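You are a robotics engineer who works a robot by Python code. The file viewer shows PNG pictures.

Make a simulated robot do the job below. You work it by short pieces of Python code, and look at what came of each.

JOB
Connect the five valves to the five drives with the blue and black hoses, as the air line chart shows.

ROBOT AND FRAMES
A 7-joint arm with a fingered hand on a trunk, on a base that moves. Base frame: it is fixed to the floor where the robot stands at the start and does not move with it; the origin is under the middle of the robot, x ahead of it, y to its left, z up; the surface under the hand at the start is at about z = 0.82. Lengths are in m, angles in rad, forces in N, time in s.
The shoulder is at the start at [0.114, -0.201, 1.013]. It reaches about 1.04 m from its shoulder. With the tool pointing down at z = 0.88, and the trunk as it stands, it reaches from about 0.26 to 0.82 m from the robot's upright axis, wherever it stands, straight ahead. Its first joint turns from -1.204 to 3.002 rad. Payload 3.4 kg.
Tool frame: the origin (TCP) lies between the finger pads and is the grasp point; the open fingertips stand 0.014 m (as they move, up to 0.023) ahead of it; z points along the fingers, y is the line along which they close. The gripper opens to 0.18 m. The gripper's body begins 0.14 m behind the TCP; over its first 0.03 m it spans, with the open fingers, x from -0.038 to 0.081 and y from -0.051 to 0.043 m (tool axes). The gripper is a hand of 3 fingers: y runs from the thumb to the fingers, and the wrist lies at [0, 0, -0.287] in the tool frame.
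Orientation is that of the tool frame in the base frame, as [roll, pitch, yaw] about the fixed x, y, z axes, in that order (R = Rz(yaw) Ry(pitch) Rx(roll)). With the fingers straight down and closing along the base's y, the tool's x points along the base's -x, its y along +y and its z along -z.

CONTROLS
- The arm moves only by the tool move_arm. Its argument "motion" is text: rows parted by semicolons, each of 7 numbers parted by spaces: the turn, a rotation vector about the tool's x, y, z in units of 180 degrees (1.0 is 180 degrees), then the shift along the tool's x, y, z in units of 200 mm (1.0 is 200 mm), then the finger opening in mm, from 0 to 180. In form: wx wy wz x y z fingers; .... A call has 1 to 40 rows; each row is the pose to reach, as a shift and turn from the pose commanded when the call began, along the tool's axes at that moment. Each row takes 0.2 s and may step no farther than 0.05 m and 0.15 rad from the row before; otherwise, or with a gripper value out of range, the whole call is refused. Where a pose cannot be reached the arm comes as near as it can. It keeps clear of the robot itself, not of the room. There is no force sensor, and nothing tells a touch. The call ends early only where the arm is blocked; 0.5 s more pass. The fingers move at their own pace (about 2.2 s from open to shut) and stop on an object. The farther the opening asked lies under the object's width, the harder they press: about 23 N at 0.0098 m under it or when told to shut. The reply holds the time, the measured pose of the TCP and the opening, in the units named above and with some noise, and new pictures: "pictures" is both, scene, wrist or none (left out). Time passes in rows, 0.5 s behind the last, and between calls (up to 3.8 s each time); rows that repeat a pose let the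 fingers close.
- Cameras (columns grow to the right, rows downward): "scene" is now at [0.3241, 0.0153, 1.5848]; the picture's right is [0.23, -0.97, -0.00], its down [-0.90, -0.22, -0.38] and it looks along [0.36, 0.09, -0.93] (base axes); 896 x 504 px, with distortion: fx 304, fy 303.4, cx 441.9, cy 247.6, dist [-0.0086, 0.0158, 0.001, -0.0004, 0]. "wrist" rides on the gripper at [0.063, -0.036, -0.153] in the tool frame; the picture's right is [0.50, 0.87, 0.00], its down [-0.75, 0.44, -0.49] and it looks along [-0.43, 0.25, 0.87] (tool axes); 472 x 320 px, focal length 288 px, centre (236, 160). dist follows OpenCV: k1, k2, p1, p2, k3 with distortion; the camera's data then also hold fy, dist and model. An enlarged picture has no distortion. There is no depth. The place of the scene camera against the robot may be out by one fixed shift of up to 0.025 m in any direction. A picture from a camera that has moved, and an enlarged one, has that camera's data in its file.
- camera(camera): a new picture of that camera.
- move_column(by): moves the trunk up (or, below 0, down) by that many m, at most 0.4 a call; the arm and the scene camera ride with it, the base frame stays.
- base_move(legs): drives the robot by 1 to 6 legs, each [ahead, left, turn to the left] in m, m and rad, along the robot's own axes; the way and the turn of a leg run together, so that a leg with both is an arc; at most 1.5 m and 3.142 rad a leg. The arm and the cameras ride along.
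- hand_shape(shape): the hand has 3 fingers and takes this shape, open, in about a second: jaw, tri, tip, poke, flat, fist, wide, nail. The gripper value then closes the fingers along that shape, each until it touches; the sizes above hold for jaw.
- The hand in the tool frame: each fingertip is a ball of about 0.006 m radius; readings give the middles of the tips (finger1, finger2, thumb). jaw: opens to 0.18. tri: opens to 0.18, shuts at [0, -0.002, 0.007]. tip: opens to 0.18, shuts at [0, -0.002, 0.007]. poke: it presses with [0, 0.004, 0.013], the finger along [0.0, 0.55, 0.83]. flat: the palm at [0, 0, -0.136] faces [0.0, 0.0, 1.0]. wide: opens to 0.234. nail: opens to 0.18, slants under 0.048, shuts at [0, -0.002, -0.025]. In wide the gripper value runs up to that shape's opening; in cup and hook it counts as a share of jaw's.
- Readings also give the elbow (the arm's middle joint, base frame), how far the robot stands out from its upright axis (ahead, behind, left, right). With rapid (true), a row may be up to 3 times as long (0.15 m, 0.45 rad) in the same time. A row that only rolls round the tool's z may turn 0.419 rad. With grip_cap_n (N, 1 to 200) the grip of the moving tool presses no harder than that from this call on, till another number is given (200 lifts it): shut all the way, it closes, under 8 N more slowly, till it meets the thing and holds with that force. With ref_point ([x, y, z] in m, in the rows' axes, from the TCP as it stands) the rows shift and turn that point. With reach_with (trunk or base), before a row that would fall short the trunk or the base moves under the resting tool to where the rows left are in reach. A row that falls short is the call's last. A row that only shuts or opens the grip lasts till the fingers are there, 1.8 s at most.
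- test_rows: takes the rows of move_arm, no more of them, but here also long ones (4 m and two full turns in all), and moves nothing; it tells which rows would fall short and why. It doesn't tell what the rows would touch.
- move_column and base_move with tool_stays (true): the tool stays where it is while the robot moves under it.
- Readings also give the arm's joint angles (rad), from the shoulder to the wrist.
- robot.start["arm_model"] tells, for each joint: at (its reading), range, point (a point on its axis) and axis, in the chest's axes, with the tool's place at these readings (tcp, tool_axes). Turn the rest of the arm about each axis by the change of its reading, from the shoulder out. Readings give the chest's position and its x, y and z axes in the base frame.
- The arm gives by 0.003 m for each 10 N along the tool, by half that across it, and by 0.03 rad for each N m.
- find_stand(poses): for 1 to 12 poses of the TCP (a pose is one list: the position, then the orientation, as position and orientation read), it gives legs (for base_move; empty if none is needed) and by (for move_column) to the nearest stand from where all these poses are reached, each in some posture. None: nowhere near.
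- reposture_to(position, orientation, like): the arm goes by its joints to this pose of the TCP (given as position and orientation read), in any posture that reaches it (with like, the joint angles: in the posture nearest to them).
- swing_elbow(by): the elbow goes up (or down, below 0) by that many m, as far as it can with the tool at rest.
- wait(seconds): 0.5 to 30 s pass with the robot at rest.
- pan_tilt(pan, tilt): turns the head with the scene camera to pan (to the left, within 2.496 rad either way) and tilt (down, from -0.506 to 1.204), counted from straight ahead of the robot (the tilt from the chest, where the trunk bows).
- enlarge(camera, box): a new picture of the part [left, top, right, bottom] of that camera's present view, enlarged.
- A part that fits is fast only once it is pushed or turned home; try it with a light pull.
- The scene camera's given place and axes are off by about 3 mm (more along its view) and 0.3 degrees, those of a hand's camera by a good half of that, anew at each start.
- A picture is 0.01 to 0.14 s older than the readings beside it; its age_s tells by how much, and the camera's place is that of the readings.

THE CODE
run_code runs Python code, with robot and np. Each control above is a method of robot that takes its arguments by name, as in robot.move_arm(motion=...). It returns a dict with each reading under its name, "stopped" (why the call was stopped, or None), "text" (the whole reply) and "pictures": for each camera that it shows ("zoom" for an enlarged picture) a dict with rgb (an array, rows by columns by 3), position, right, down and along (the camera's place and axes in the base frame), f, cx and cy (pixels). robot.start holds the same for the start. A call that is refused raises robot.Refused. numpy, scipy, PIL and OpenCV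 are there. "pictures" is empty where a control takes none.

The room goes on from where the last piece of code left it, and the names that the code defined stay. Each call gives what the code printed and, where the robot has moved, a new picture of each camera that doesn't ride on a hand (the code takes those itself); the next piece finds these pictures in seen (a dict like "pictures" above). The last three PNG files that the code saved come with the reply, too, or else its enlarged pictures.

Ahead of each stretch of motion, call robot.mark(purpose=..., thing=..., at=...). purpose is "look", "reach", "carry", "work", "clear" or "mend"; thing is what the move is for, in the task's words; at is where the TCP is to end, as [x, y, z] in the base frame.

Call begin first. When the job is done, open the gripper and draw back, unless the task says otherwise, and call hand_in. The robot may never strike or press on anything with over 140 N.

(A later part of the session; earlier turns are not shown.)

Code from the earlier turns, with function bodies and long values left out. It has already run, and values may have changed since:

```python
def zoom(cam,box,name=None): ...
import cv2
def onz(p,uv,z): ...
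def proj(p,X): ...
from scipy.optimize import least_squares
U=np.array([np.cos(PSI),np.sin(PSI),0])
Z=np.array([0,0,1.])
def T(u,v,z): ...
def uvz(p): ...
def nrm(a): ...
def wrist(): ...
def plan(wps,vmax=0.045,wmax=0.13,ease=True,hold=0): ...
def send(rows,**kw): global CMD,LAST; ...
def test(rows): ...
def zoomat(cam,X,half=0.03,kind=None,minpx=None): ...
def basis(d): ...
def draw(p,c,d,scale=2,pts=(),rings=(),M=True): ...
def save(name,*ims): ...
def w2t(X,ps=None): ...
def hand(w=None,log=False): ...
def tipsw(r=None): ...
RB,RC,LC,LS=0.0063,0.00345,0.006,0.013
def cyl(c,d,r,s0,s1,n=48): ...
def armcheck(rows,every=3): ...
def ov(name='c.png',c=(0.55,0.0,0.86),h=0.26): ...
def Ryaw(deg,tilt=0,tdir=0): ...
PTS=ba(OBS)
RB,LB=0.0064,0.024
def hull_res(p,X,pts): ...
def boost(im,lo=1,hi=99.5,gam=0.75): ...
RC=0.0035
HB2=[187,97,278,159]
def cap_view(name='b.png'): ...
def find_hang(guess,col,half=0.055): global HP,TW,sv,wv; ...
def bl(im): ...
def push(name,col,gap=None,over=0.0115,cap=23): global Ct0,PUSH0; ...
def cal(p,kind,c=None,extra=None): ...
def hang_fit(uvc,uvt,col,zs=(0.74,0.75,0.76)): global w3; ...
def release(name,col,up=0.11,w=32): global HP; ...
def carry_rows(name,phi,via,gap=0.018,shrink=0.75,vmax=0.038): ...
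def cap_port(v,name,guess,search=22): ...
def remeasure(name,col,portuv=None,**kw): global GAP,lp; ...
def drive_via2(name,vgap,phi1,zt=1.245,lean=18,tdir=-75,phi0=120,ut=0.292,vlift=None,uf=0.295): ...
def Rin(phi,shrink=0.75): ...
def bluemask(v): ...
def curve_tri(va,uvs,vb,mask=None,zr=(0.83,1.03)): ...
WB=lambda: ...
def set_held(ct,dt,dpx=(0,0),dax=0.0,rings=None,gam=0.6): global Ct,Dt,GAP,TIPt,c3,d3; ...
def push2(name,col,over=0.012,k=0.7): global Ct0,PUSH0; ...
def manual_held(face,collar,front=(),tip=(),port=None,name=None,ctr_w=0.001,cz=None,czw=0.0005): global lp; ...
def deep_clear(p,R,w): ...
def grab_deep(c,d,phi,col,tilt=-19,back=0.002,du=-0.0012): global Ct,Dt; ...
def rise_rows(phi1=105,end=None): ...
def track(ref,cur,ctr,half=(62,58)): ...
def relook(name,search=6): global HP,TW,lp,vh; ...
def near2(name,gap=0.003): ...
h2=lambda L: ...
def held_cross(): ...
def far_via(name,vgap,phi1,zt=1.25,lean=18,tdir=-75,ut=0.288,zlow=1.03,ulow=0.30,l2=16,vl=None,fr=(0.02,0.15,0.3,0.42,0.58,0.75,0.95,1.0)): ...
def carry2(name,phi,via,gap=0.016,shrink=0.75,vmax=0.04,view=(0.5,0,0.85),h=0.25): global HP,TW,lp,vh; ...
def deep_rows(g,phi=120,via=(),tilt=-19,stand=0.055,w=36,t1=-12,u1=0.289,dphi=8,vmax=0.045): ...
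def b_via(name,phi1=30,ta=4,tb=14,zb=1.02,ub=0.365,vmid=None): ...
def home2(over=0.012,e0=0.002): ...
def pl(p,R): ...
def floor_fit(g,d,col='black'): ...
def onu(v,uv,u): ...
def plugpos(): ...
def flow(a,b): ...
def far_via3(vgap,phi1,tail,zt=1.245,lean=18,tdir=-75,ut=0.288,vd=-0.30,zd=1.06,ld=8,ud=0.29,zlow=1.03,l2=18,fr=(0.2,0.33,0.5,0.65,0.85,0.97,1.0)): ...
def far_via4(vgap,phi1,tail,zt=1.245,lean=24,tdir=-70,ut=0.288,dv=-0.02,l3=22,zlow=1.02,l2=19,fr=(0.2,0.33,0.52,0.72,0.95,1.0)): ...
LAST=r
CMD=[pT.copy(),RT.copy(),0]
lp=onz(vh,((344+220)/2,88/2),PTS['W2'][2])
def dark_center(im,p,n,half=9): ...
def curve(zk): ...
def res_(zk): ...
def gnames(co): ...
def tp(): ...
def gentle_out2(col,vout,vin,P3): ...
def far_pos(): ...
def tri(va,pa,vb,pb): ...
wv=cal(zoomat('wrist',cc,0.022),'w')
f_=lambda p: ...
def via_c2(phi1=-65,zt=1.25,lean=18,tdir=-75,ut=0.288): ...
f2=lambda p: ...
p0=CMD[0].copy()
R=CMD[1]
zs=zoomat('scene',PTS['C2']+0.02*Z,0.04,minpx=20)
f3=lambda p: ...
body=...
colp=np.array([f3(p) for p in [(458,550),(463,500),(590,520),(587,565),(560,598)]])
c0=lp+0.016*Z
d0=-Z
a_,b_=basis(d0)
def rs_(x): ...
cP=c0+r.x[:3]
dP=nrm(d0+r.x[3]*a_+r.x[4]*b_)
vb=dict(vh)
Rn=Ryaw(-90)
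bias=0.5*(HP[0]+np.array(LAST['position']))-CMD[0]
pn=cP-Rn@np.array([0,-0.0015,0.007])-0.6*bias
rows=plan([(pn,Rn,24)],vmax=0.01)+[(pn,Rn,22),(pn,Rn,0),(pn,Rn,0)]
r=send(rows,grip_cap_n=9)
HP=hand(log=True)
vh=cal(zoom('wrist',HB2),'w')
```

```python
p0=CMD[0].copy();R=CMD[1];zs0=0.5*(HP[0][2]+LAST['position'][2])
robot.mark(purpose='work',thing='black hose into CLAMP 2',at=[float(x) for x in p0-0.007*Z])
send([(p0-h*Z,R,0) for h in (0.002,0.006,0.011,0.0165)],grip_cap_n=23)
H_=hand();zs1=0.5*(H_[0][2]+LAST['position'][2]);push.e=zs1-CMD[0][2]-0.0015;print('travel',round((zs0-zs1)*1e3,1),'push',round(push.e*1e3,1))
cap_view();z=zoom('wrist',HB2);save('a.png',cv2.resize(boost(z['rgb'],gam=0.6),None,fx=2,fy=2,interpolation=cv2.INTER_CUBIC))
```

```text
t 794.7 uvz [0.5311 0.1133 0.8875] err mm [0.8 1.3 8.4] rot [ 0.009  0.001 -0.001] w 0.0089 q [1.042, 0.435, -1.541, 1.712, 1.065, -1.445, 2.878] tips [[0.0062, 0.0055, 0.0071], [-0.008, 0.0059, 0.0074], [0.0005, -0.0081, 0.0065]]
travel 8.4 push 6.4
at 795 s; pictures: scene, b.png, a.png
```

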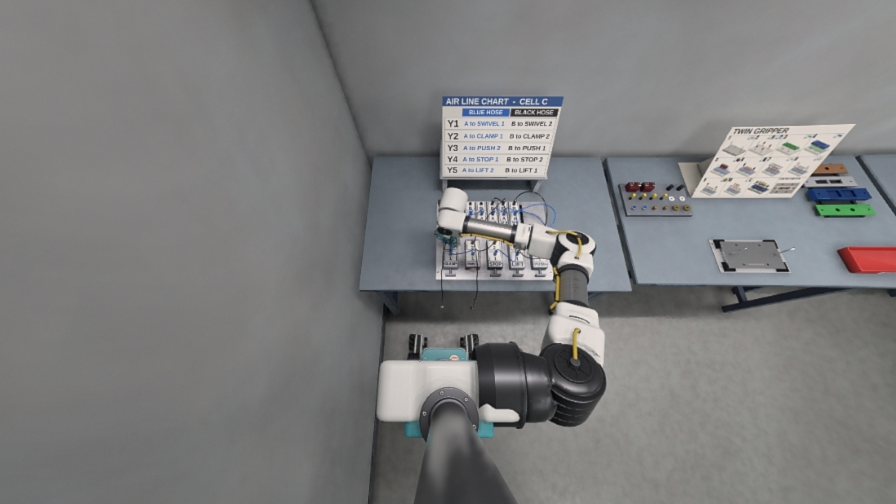

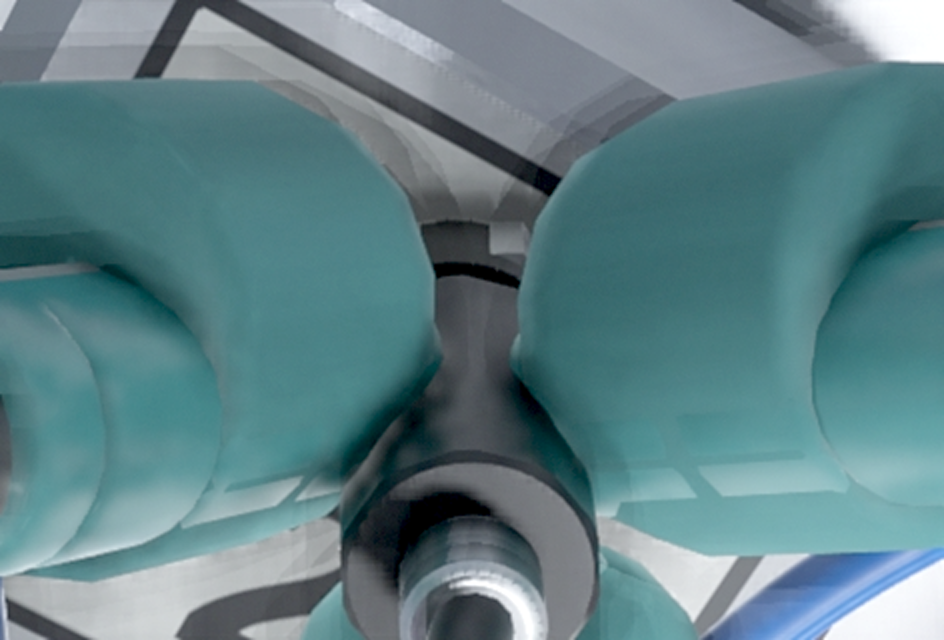

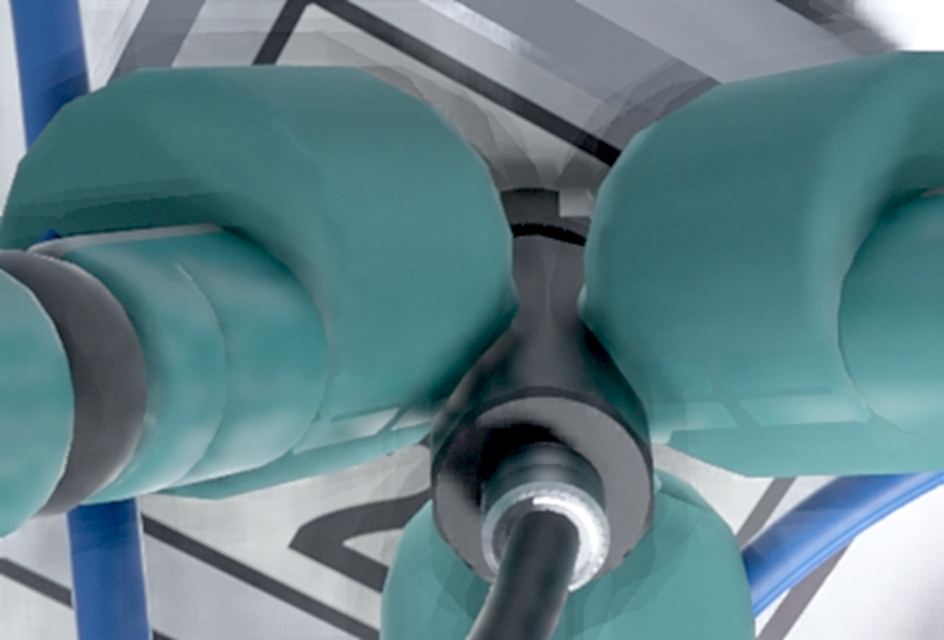

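```python
release('C2','black',up=0.13)
sv_=ov('c.png',(0.42,0.08,0.80),0.2)
```

```text
t 796.6 uvz [0.5316 0.1126 1.0065] err mm [ 1.4  0.6 -2.6] rot [ 0.005  0.001 -0.003] w 0.032 q [1.18, 0.476, -1.424, 1.883, 1.227, -1.635, 2.948] tips [[0.0196, 0.0107, 0.0078], [-0.0201, 0.0113, 0.0069], [-0.0001, -0.0224, 0.0071]]
at 797 s; pictures: scene, a.png, c.png
```

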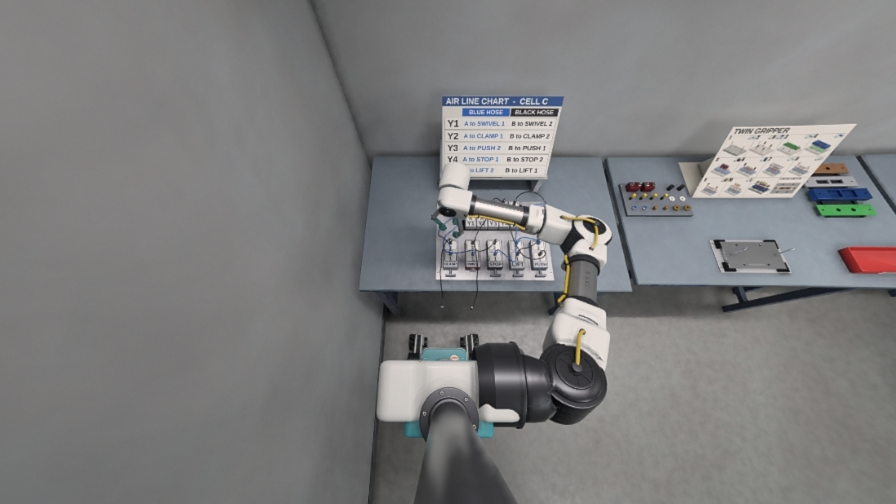

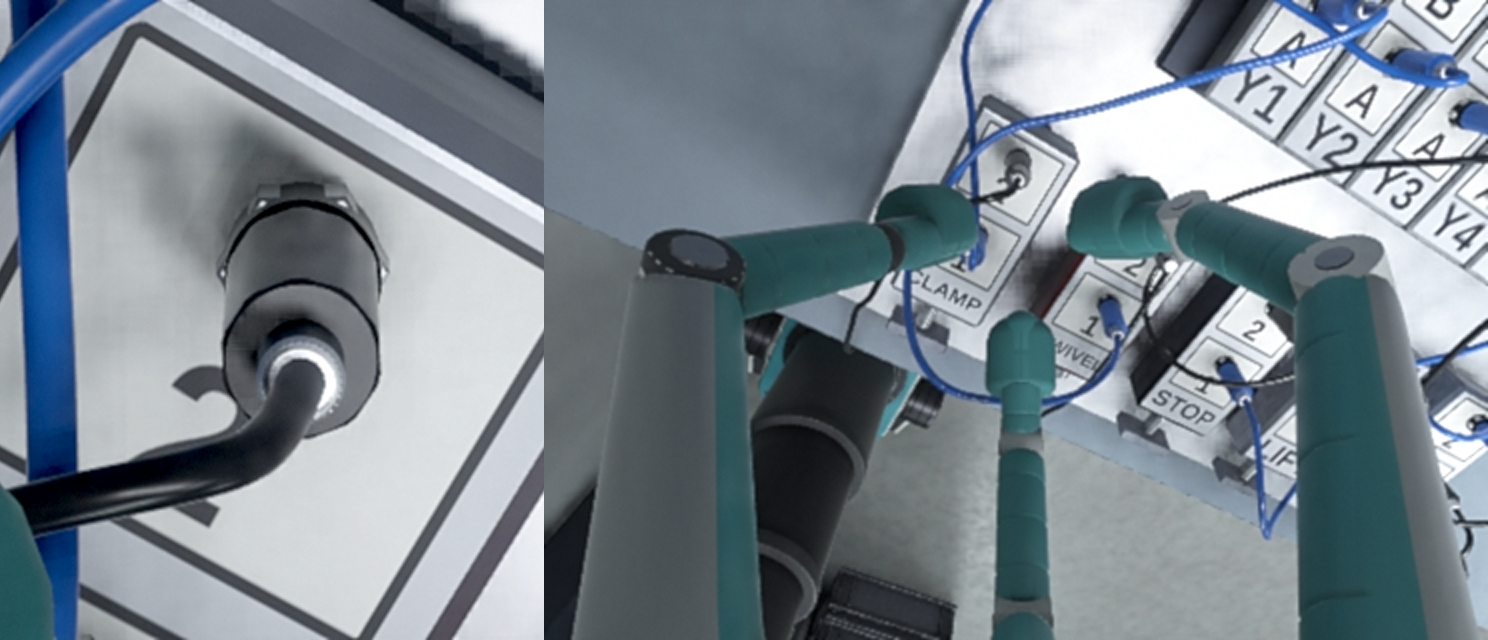

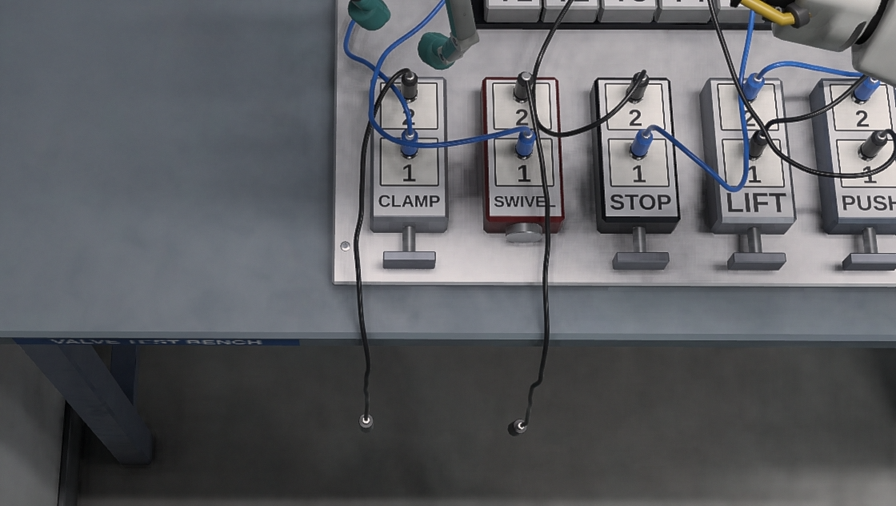

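```python
zs=cal(zoomat('scene',T(0.55,0.09,0.91),0.09),'s');save('a.png',cv2.resize(boost(zs['rgb'],gam=0.8),None,fx=1.5,fy=1.5,interpolation=cv2.INTER_CUBIC))
wb_=cal(wrist(),'w');save('b.png',cv2.resize(boost(wb_['rgb'],gam=0.8),None,fx=3,fy=3,interpolation=cv2.INTER_CUBIC))
for z_ in (0.62,0.63,0.64,0.65): print(z_,uvz(onz(sv_,(366,419),z_)),uvz(onz(sv_,(521,426),z_)))
```

```text
0.62 [0.3233 0.1455 0.62  ] [0.3185 0.0099 0.62  ]
0.63 [0.3213 0.1454 0.63  ] [0.3165 0.0108 0.63  ]
0.64 [0.3193 0.1453 0.64  ] [0.3146 0.0117 0.64  ]
0.65 [0.3173 0.1453 0.65  ] [0.3126 0.0127 0.65  ]
at 797 s; pictures: a.png, b.png
```

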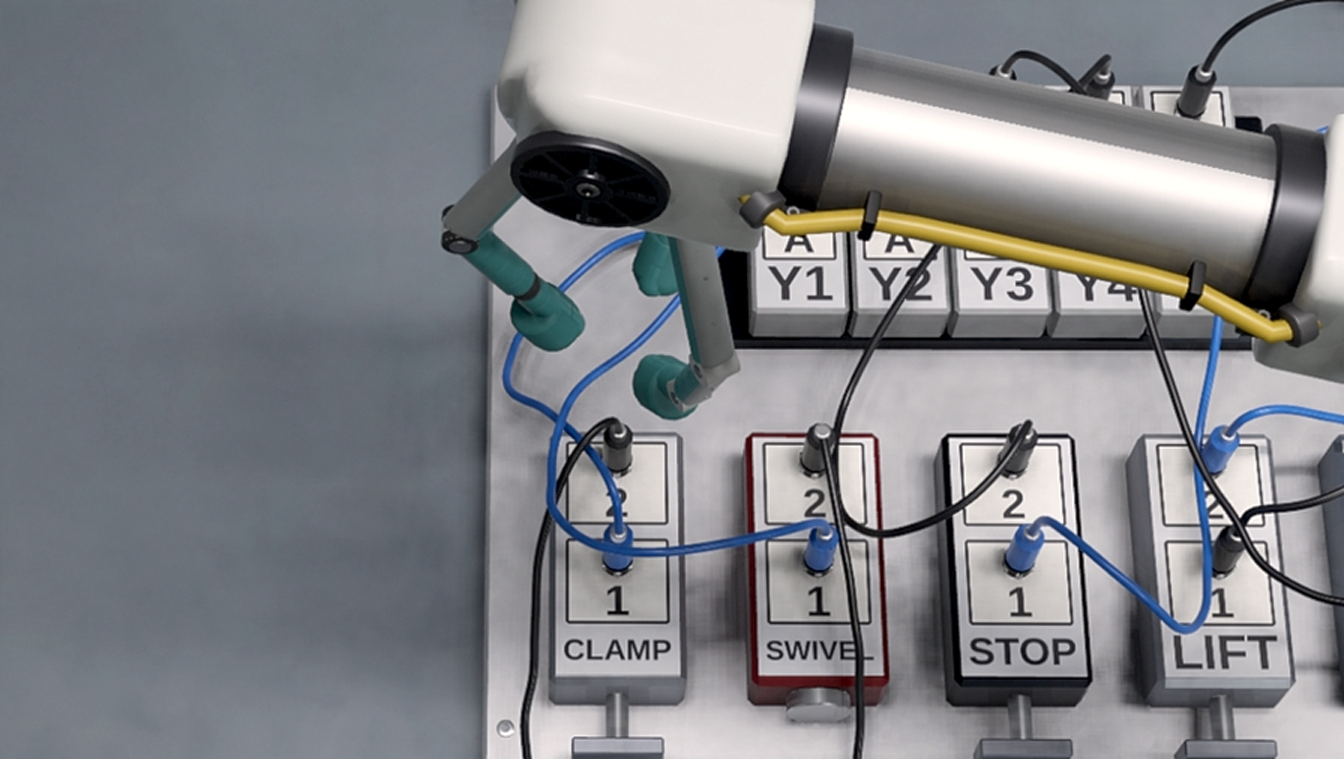

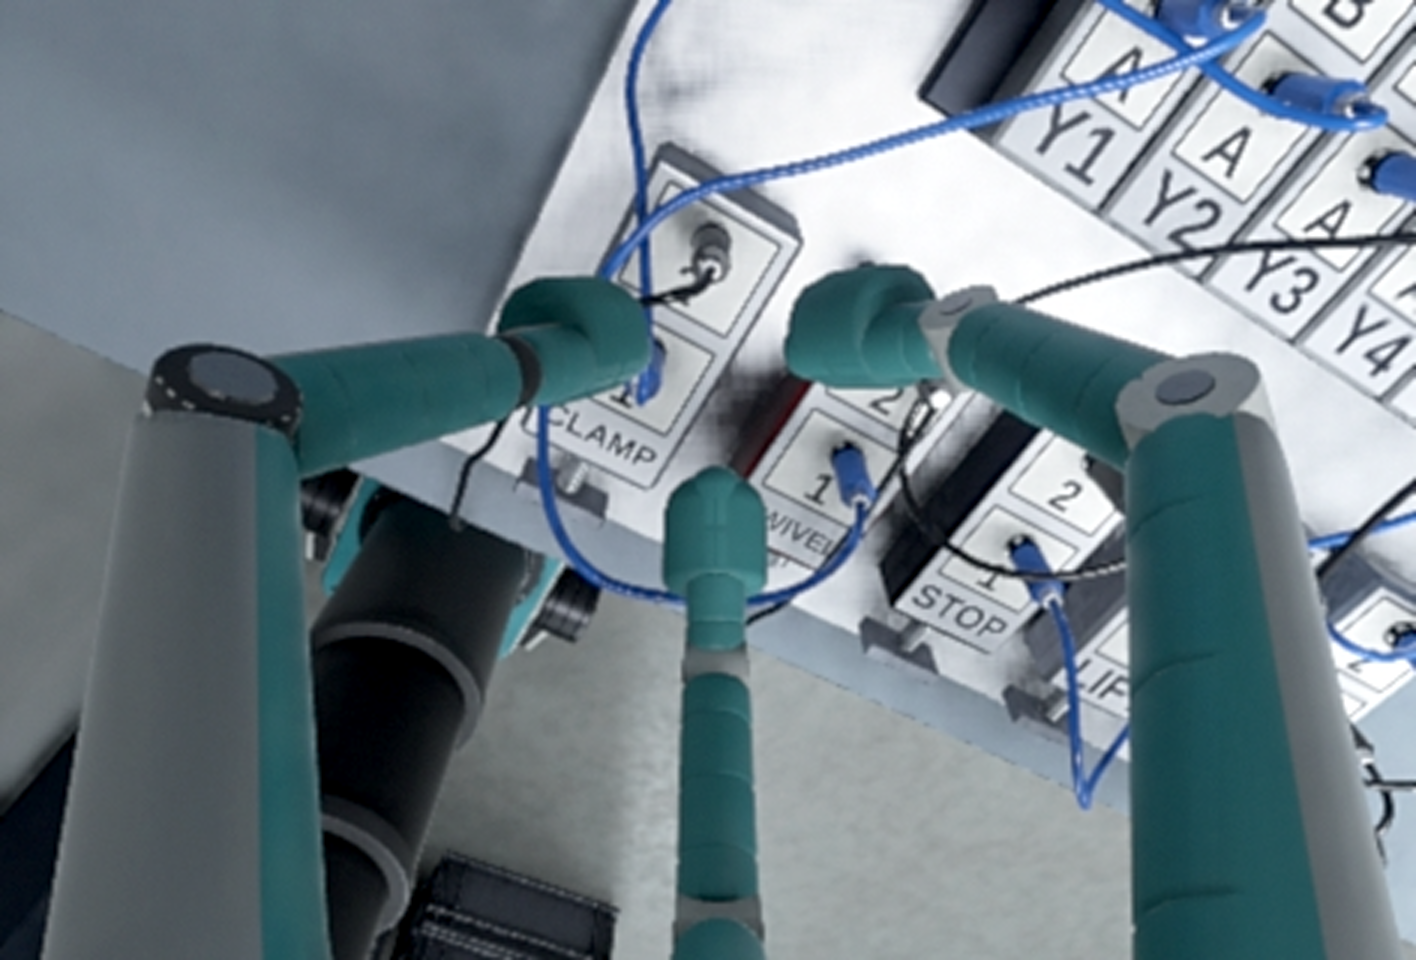

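```python
pts_=np.array([(790,532),(730,543),(670,552),(610,548),(570,531),(551,490),(556,430),(580,385),(630,348),(670,312)])/1.5
o_=curve_tri(zs,[tuple(np.round(p_)) for p_ in pts_],wb_)
```

```text
(np.float64(527.0), np.float64(355.0)) [(np.float64(0.465), np.float64(0.043), np.float64(0.943))]
(np.float64(487.0), np.float64(362.0)) []
(np.float64(447.0), np.float64(368.0)) [(np.float64(0.45), np.float64(0.093), np.float64(0.959))]
(np.float64(407.0), np.float64(365.0)) [(np.float64(0.492), np.float64(0.116), np.float64(0.854)), (np.float64(0.453), np.float64(0.118), np.float64(0.954))]
(np.float64(380.0), np.float64(354.0)) [(np.float64(0.506), np.float64(0.134), np.float64(0.84)), (np.float64(0.468), np.float64(0.134), np.float64(0.935))]
(np.float64(367.0), np.float64(327.0)) [(np.float64(0.529), np.float64(0.143), np.float64(0.832))]
(np.float64(371.0), np.float64(287.0)) [(np.float64(0.536), np.float64(0.14), np.float64(0.883)), (np.float64(0.522), np.float64(0.14), np.float64(0.915)), (np.float64(0.496), np.float64(0.14), np.float64(0.973))]
(np.float64(387.0), np.float64(257.0)) [(np.float64(0.546), np.float64(0.13), np.float64(0.908)), (np.float64(0.529), np.float64(0.13), np.float64(0.945)), (np.float64(0.498), np.float64(0.13), np.float64(1.013))]
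(np.float64(420.0), np.float64(232.0)) [(np.float64(0.566), np.float64(0.108), np.float64(0.904))]
(np.float64(447.0), np.float64(208.0)) [(np.float64(0.584), np.float64(0.09), np.float64(0.905))]
at 797 s; pictures: none, as the robot has not moved
```

```python
gq=T(0.322,0.1455,0.613)
via=[(T(0.47,0.125,1.025),Ryaw(-35,5),34),(T(0.375,0.14,1.0),Ryaw(25,10),36),(T(0.305,0.145,0.91),Ryaw(72,1),36)]
rows=deep_rows(gq,via=via,t1=-10,u1=0.287,dphi=15);print(len(rows));t_=test(rows)
print([round(deep_clear(x[0],x[1],x[2])*1e3) for x in rows]);armcheck(rows,every=4)
print(LAST['text'][:1500])
```

```text
32
32 rows: every row is in reach
fingertips at the last pose, as now bent (base frame): [[0.261, 0.178, 0.658], [0.291, 0.201, 0.669], [0.295, 0.163, 0.669]]
[178, 181, 184, 186, 188, 189, 190, 190, 189, 188, 186, 183, 179, 174, 169, 164, 158, 148, 135, 121, 105, 88, 72, 56, 39, 29, 22, 22, 27, 34, 38, 36]
   0 tcp [0.53 0.11 1.01] wrist [0.53 0.11 1.3 ] elbow [ 0.36 -0.22  1.28] [ 1.2  0.5 -1.4  1.9  1.2 -1.6  2.9] 0.0 0.13
   4 tcp [0.5  0.12 1.02] wrist [0.51 0.12 1.31] elbow [ 0.38 -0.22  1.33] [ 1.3  0.5 -1.6  1.9  1.4 -1.5  2.4] 0.0 0.46
   8 tcp [0.46 0.13 1.02] wrist [0.49 0.13 1.31] elbow [ 0.38 -0.22  1.36] [ 1.4  0.5 -1.7  2.   1.5 -1.5  2. ] 0.0 0.49
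   12 tcp [0.41 0.13 1.01] wrist [0.45 0.13 1.3 ] elbow [ 0.38 -0.22  1.37] [ 1.5  0.5 -1.8  2.1  1.5 -1.4  1.6] 0.0 0.4
   16 tcp [0.37 0.14 0.99] wrist [0.41 0.14 1.28] elbow [ 0.39 -0.21  1.36] [ 1.5  0.5 -1.8  2.2  1.5 -1.4  1.2] 0.0 0.32
   20 tcp [0.32 0.14 0.94] wrist [0.33 0.15 1.23] elbow [ 0.38 -0.2   1.32] [ 1.4  0.4 -2.   2.3  1.1 -1.3  0.9] 0.0 0.21
   24 tcp [0.29 0.15 0.86] wrist [0.27 0.15 1.15] elbow [ 0.36 -0.19  1.25] [ 1.2  0.4 -2.1  2.3  0.7 -1.4  0.6] 0.0 0.26
   28 tcp [0.29 0.15 0.76] wrist [0.22 0.15 1.03] elbow [ 0.3  -0.19  1.16] [ 0.9  0.4 -2.2  2.   0.3 -1.4  0.1] 0.0 0.38
   31 tcp [0.3  0.15 0.67] wrist [0.21 0.15 0.94] elbow [ 0.24 -0.18  1.1 ] [ 0.6  0.4 -2.1  1.7  0.1 -1.3 -0.1] 0.0 0.49
clock: 796.6
position: [0.5143, 0.1754, 1.0065]
orientation: [-3.137, 0.0, 0.117]
width: 0.032
shape: tip
fingertips: [[0.0196, 0.0107, 0.0078], [-0.0201, 0.0113, 0.0069], [-0.0001, -0.0224, 0.0071]]
joint angles: [1.18, 0.476, -1.424, 1.883, 1.227, -1.635, 2.948]
elbow: [0.3879, -0.1728, 1.2838]
joints allow a turn about the tool's z of: [0.175, -5.934]
trunk travel left (down, up): [-0.522, 0.021]
robot x, y, heading: [-0.0046, 0.1299, 0.129]
stands out: [0.607, 0.284, 0.271, 0.421]
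chest position: [-0.0009, 0.1296, 1.4141]
chest axes: [[0.992, 0.1264, -0.0033], [-0.1264, 0.992, 0.003], [0.0037, -0.0026, 1.0]]
head pan, tilt: [0.0, 1.182]
at 797 s; pictures: scene
```

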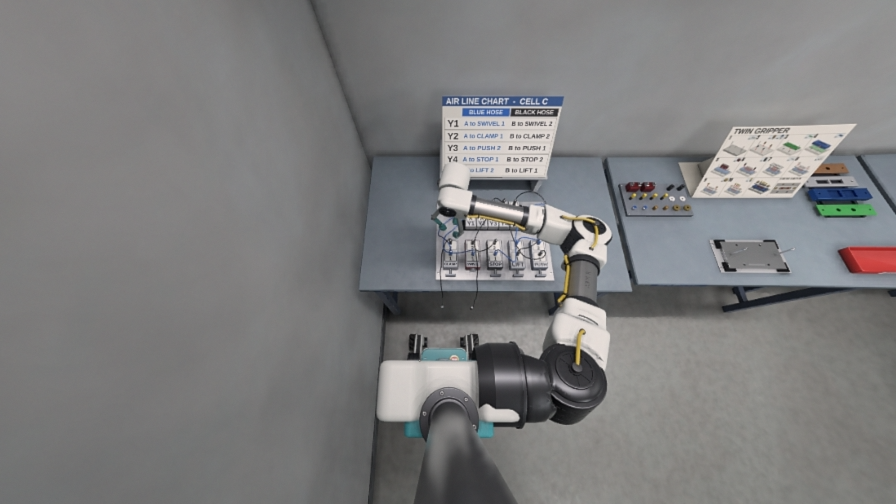

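```python
pe,Re,_=rows[-1]
t_=test(rows+[(pe+0.03*Re[:,2],Re,30),(pe+0.062*Re[:,2],Re,25)])
if 'every row' in t_:
    robot.mark(purpose='reach',thing='free end of the CLAMP 2 black hose',at=[float(x) for x in gq])
    send(rows);find_hang(gq,'black',half=0.04)
```

```text
34 rows: every row is in reach
fingertips at the last pose, as now bent (base frame): [[0.281, 0.18, 0.599], [0.311, 0.204, 0.61], [0.315, 0.165, 0.61]]
t 804.4 uvz [0.2993 0.1469 0.6743] err mm [-0.6  1.4  2.7] rot [-0.005  0.003 -0.002] w 0.0351 q [0.721, 0.318, -2.208, 1.712, 0.148, -1.241, 0.04] tips [[0.0213, 0.0115, 0.0067], [-0.0208, 0.0115, 0.0082], [0.0005, -0.0236, 0.007]]
at 804 s; pictures: scene, a.png
```

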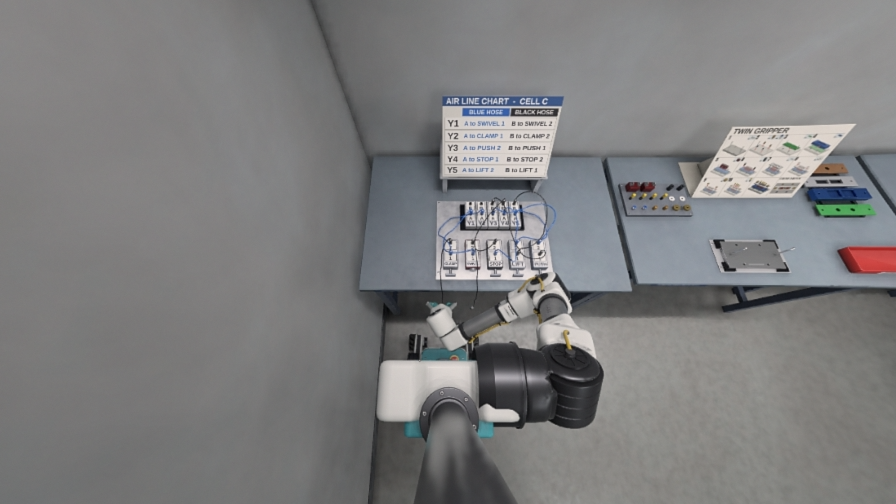

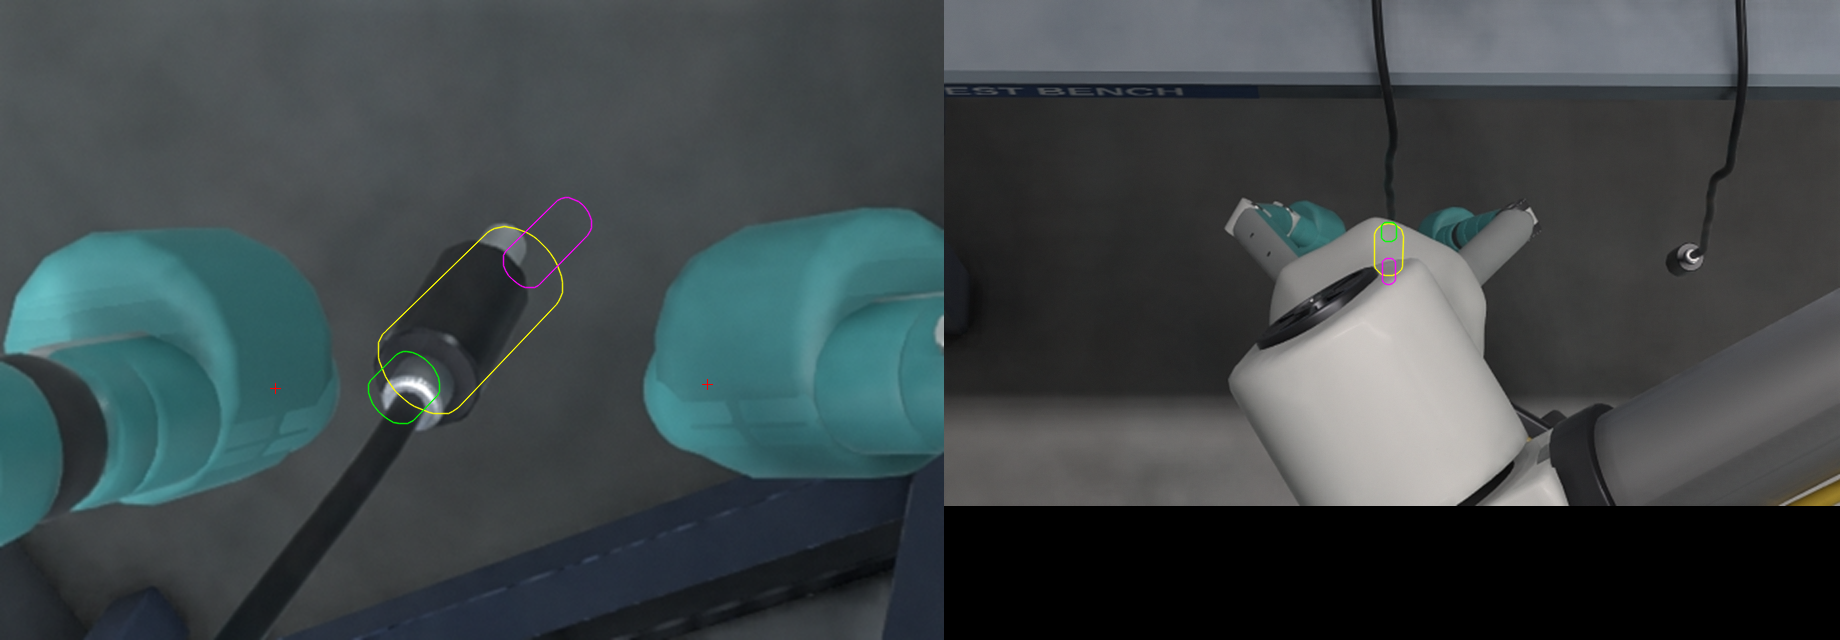

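```python
print(uvz(tri(wv,np.array((410,403))/2,sv_,(366,419))))
cc,dd=hang_fit((410,403),(503,246),'black',zs=(0.60,0.61,0.62))
```

```text
miss mm 2.0
[0.321  0.1439 0.6378]
151 [0.324  0.1454 0.6146] [ 0.0012 -0.0191 -0.9998]
150 [0.3234 0.145  0.6158] [ 0.0046 -0.0182 -0.9998]
143 [0.3214 0.1439 0.6195] [ 0.0129 -0.0125 -0.9998]
224 [0.3211 0.1438 0.62  ] [ 0.0142 -0.0118 -0.9998]
219 [0.3206 0.1435 0.621 ] [ 0.0163 -0.0096 -0.9998]
223 [0.3205 0.1434 0.6212] [ 0.0163 -0.0092 -0.9998]
222 [0.3205 0.1434 0.6212] [ 0.0165 -0.0091 -0.9998]
at 804 s; pictures: a.png
```

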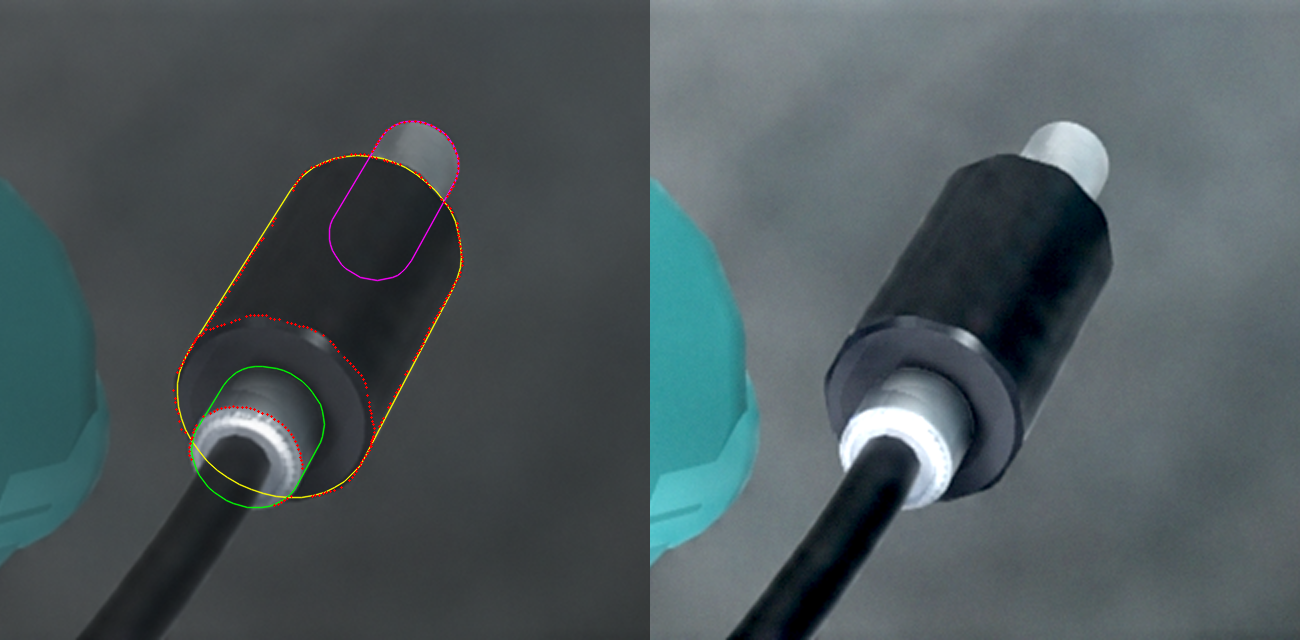

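```python
tl=-19
for t_ in (-19,-18,-17,-16,-15,-14):
    R_=Ryaw(120,t_);cl_=deep_clear(cc-0.0012*U-R_@np.array([0,0,.007]),R_,25);print(t_,round(cl_*1e3,1))
    if cl_>0.012: tl=t_
print(tl);r=grab_deep(cc,dd,120,'black',tilt=tl,back=0)
BOARD2=cal(zoomat('scene',T(0.61,0.0,0.88),0.14),'s');save('b.png',cv2.resize(boost(BOARD2['rgb'],gam=0.8),None,fx=1.5,fy=1.5,interpolation=cv2.INTER_CUBIC))
```

```text
-19 20.1
-18 17.6
-17 15.3
-16 13.0
-15 10.1
-14 7.2
-16
bias [-0.3  1.1  2.3]
clear [28, 15, 11, 13]
7 rows: every row is in reach
fingertips at the last pose, as now bent (base frame): [[0.277, 0.177, 0.612], [0.31, 0.202, 0.621], [0.314, 0.161, 0.622]]
t 807.1 uvz [0.317  0.1438 0.6264] err mm [-1.4  0.7  1.5] rot [-0.002 -0.001 -0.001] w 0.0104 q [0.698, 0.279, -2.19, 1.527, 0.213, -1.079, -0.017] tips [[0.0082, 0.0046, 0.0067], [-0.0081, 0.0043, 0.0066], [-0.0001, -0.0113, 0.0071]]
  front 33 stem 36 score 162 tip before stem [ 3.5  0.  28. ]
  tool c [-0.1 -1.3  3.3] d [0.1466 0.0548 0.9877] theta 9.0 tip [ 3.5  0.1 28. ] dist to fingers [ 9.6 10.  10.2] axial [4.9 2.4 3.2]
at 807 s; pictures: scene, a.png, b.png
```

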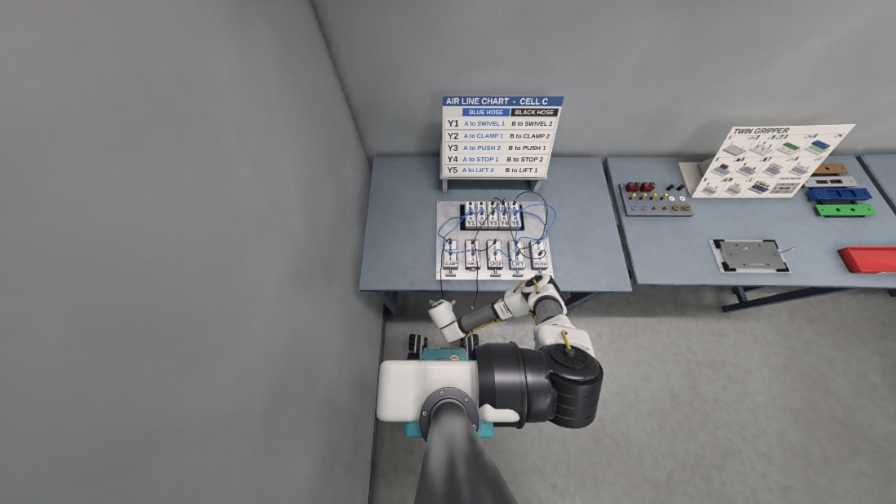

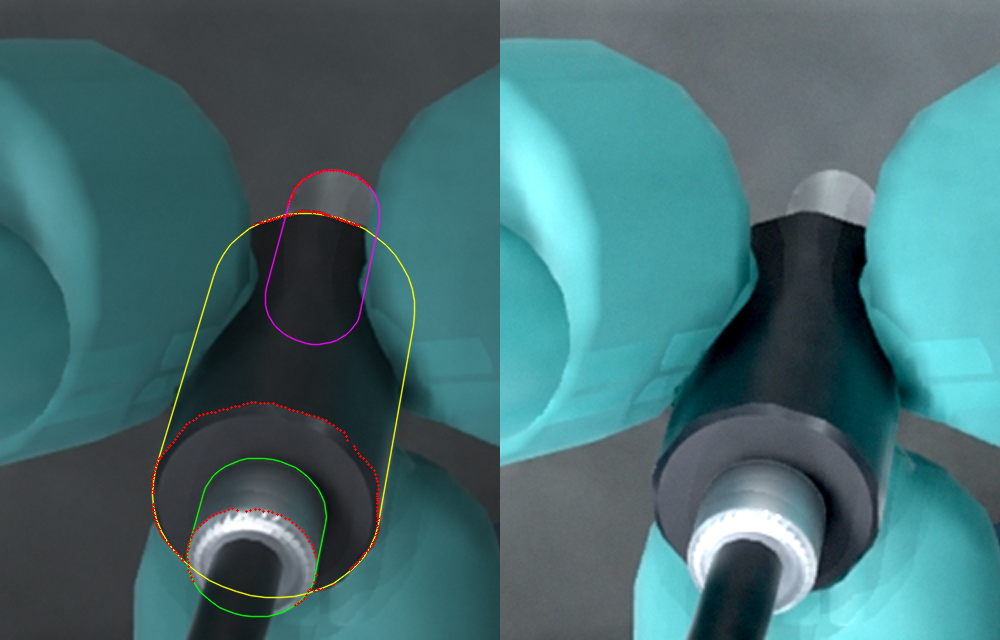

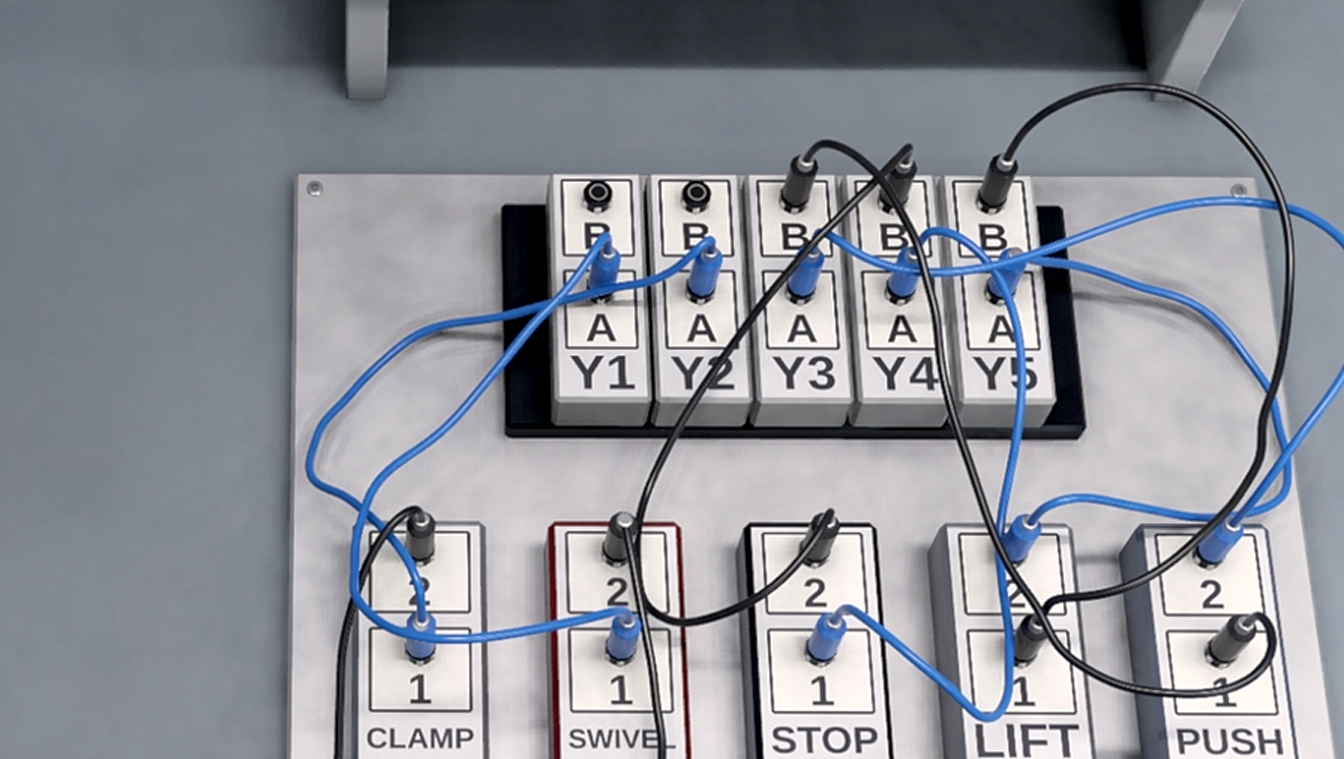

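```python
via=b_via('Y2B')
rows=carry_rows('Y2B',30,via,0.016,0.85,0.038);print(len(rows),[round(deep_clear(x[0],x[1],14)*1e3) for x in rows[:14]])
r=carry2('Y2B',30,via,gap=0.016,shrink=0.85,vmax=0.038,view=(0.6,0.03,0.88),h=0.16)
save('c.png',cv2.resize(boost(wrist()['rgb'],gam=0.7),None,fx=2,fy=2,interpolation=cv2.INTER_CUBIC))
```

```text
27 [18, 33, 30, 32, 33, 35, 47, 71, 99, 128, 157, 184, 210, 234]
27 rows: every row is in reach
fingertips at the last pose, as now bent (base frame): [[0.705, 0.08, 0.915], [0.714, 0.067, 0.917], [0.697, 0.064, 0.916]]
t 813.7 uvz [ 0.7096 -0.0128  0.9235] err mm [0.6 1.1 0.9] rot [-0.002  0.002  0.005] w 0.0099 q [1.248, 0.307, -1.592, 1.072, 1.237, -1.403, 0.298] tips [[0.0059, 0.0047, 0.0061], [-0.0045, 0.004, 0.0064], [0.0003, -0.0141, 0.0066]]
  shift px [-30. -40.] 0.28
  rings {'Y2B': [-0.06, -0.16], 'Y1B': [-0.17, -0.19]}
  port px [333.  83.]
c [-0.1 -1.3  3.3] tip [ 3.5  0.1 28. ] gap [ 1.98  0.87 17.  ] tilt [-0.004  0.021]
at 814 s; pictures: scene, a.png, b.png, c.png
```

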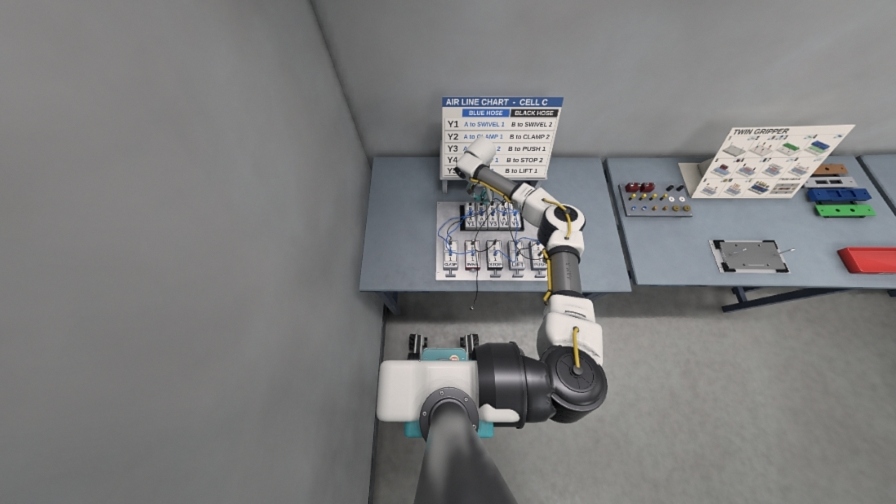

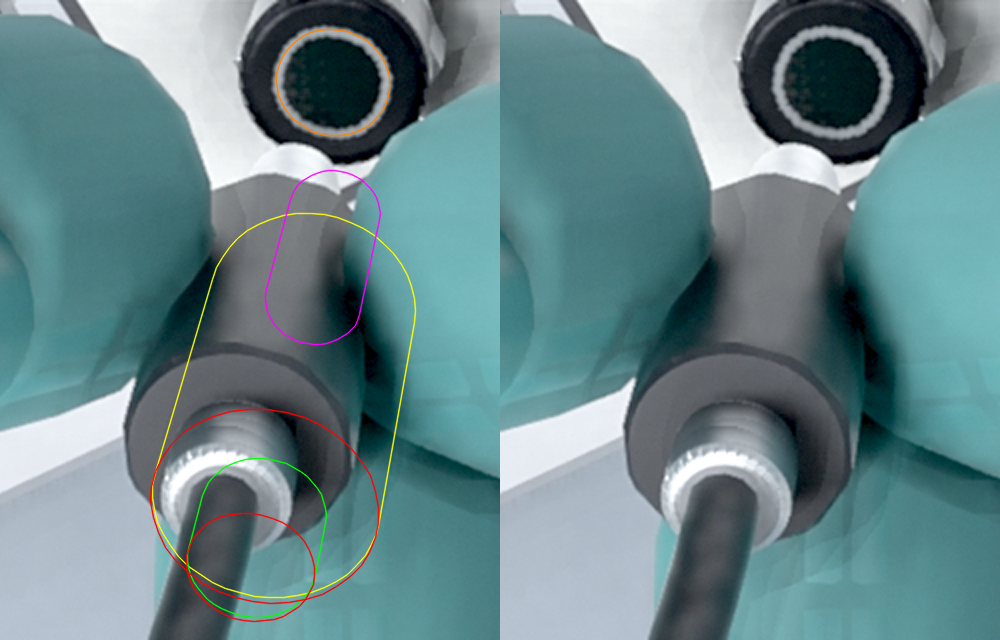

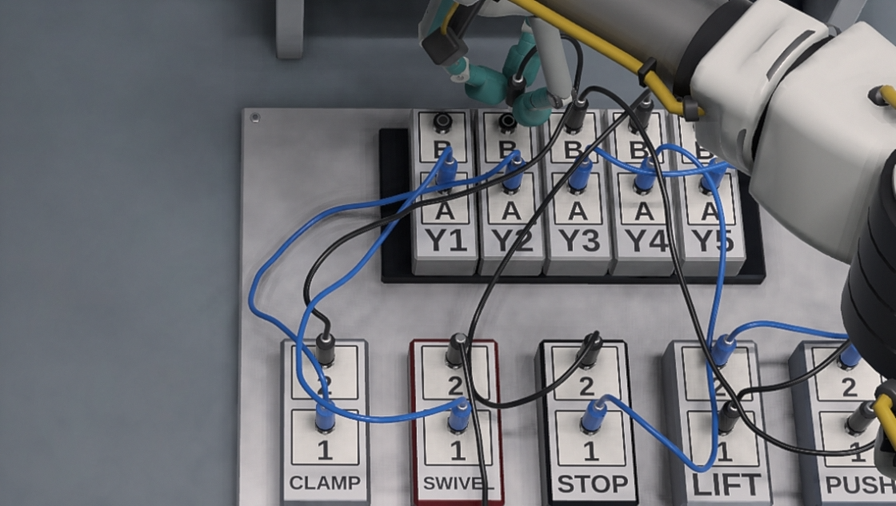

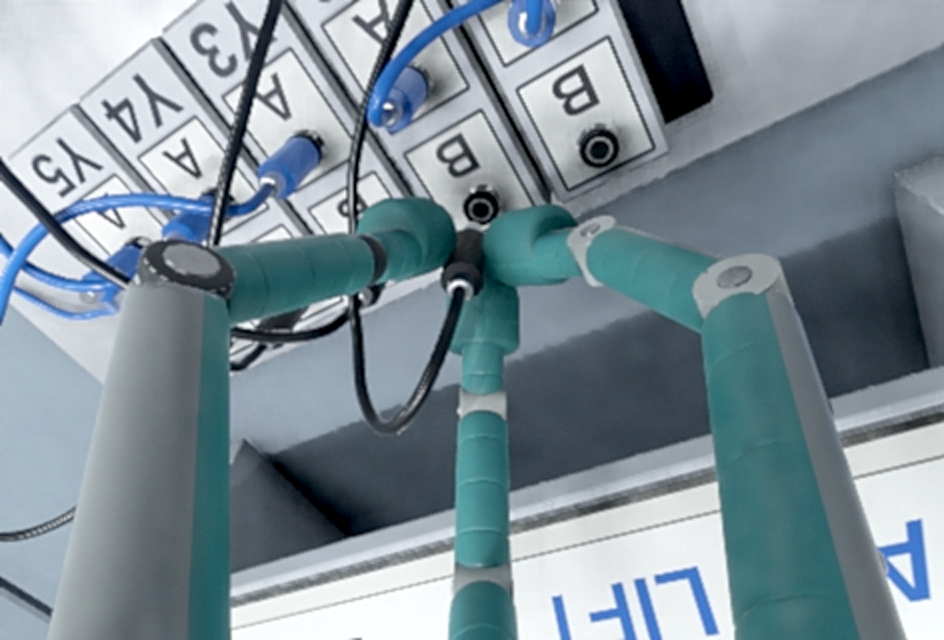

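```python
manual_held((241,443),(227,500),front=[(272,174),(225,184),(325,187)],tip=[(251,172),(268,149),(293,142),(320,152),(337,183)],port=(333,83),name='Y2B',cz=0.0035,czw=0.001)
```

```text
res [-0.7  1.5  0.9 -0.9 -1.  -0.3 -0.8 -0.7  0.4  0.9  0.3 -0.8 -0.8  1.5 -0.1  1.3  0.3  0.2]
c [ 1.1 -4.1  4.8] tip [ 3.1 -2.8 29.7] gap [-0.32 -1.16 15.52] tilt [ 0.026 -0.039]
at 814 s; pictures: a.png
```

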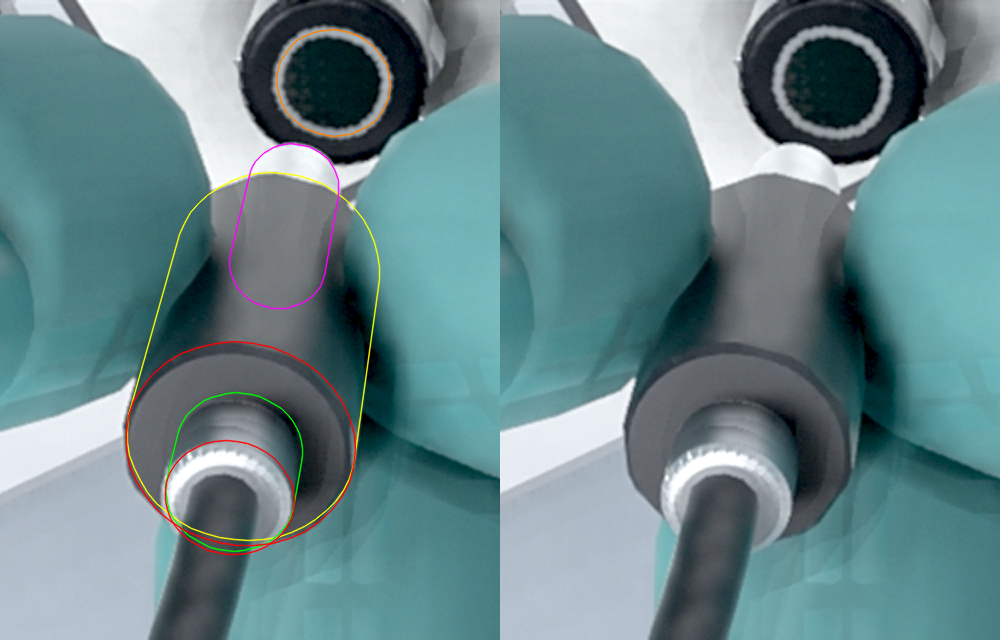

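```python
near2('Y2B',gap=0.0025)
```

```text
t 814.8 uvz [ 0.7105 -0.0143  0.9091] err mm [ 0.6 -0.4 -0.5] rot [-0.003  0.001  0.003] w 0.0099 q [1.23, 0.29, -1.573, 0.998, 1.272, -1.382, 0.234] tips [[0.0066, 0.0038, 0.0066], [-0.0045, 0.004, 0.0064], [0.0003, -0.0141, 0.0066]]
  shift px [-2. -4.] 0.87
  rings {'Y1B': [0.7, -0.61]}
  arc Y2B [-0.3   0.02  0.  ] q 37
  port px [306. 172.]
c [ 1.2 -4.3  4.9] tip [ 3.2 -3.  29.8] gap [-0.55 -0.57  1.64] tilt [-0.    -0.001]
at 815 s; pictures: scene, a.png
```

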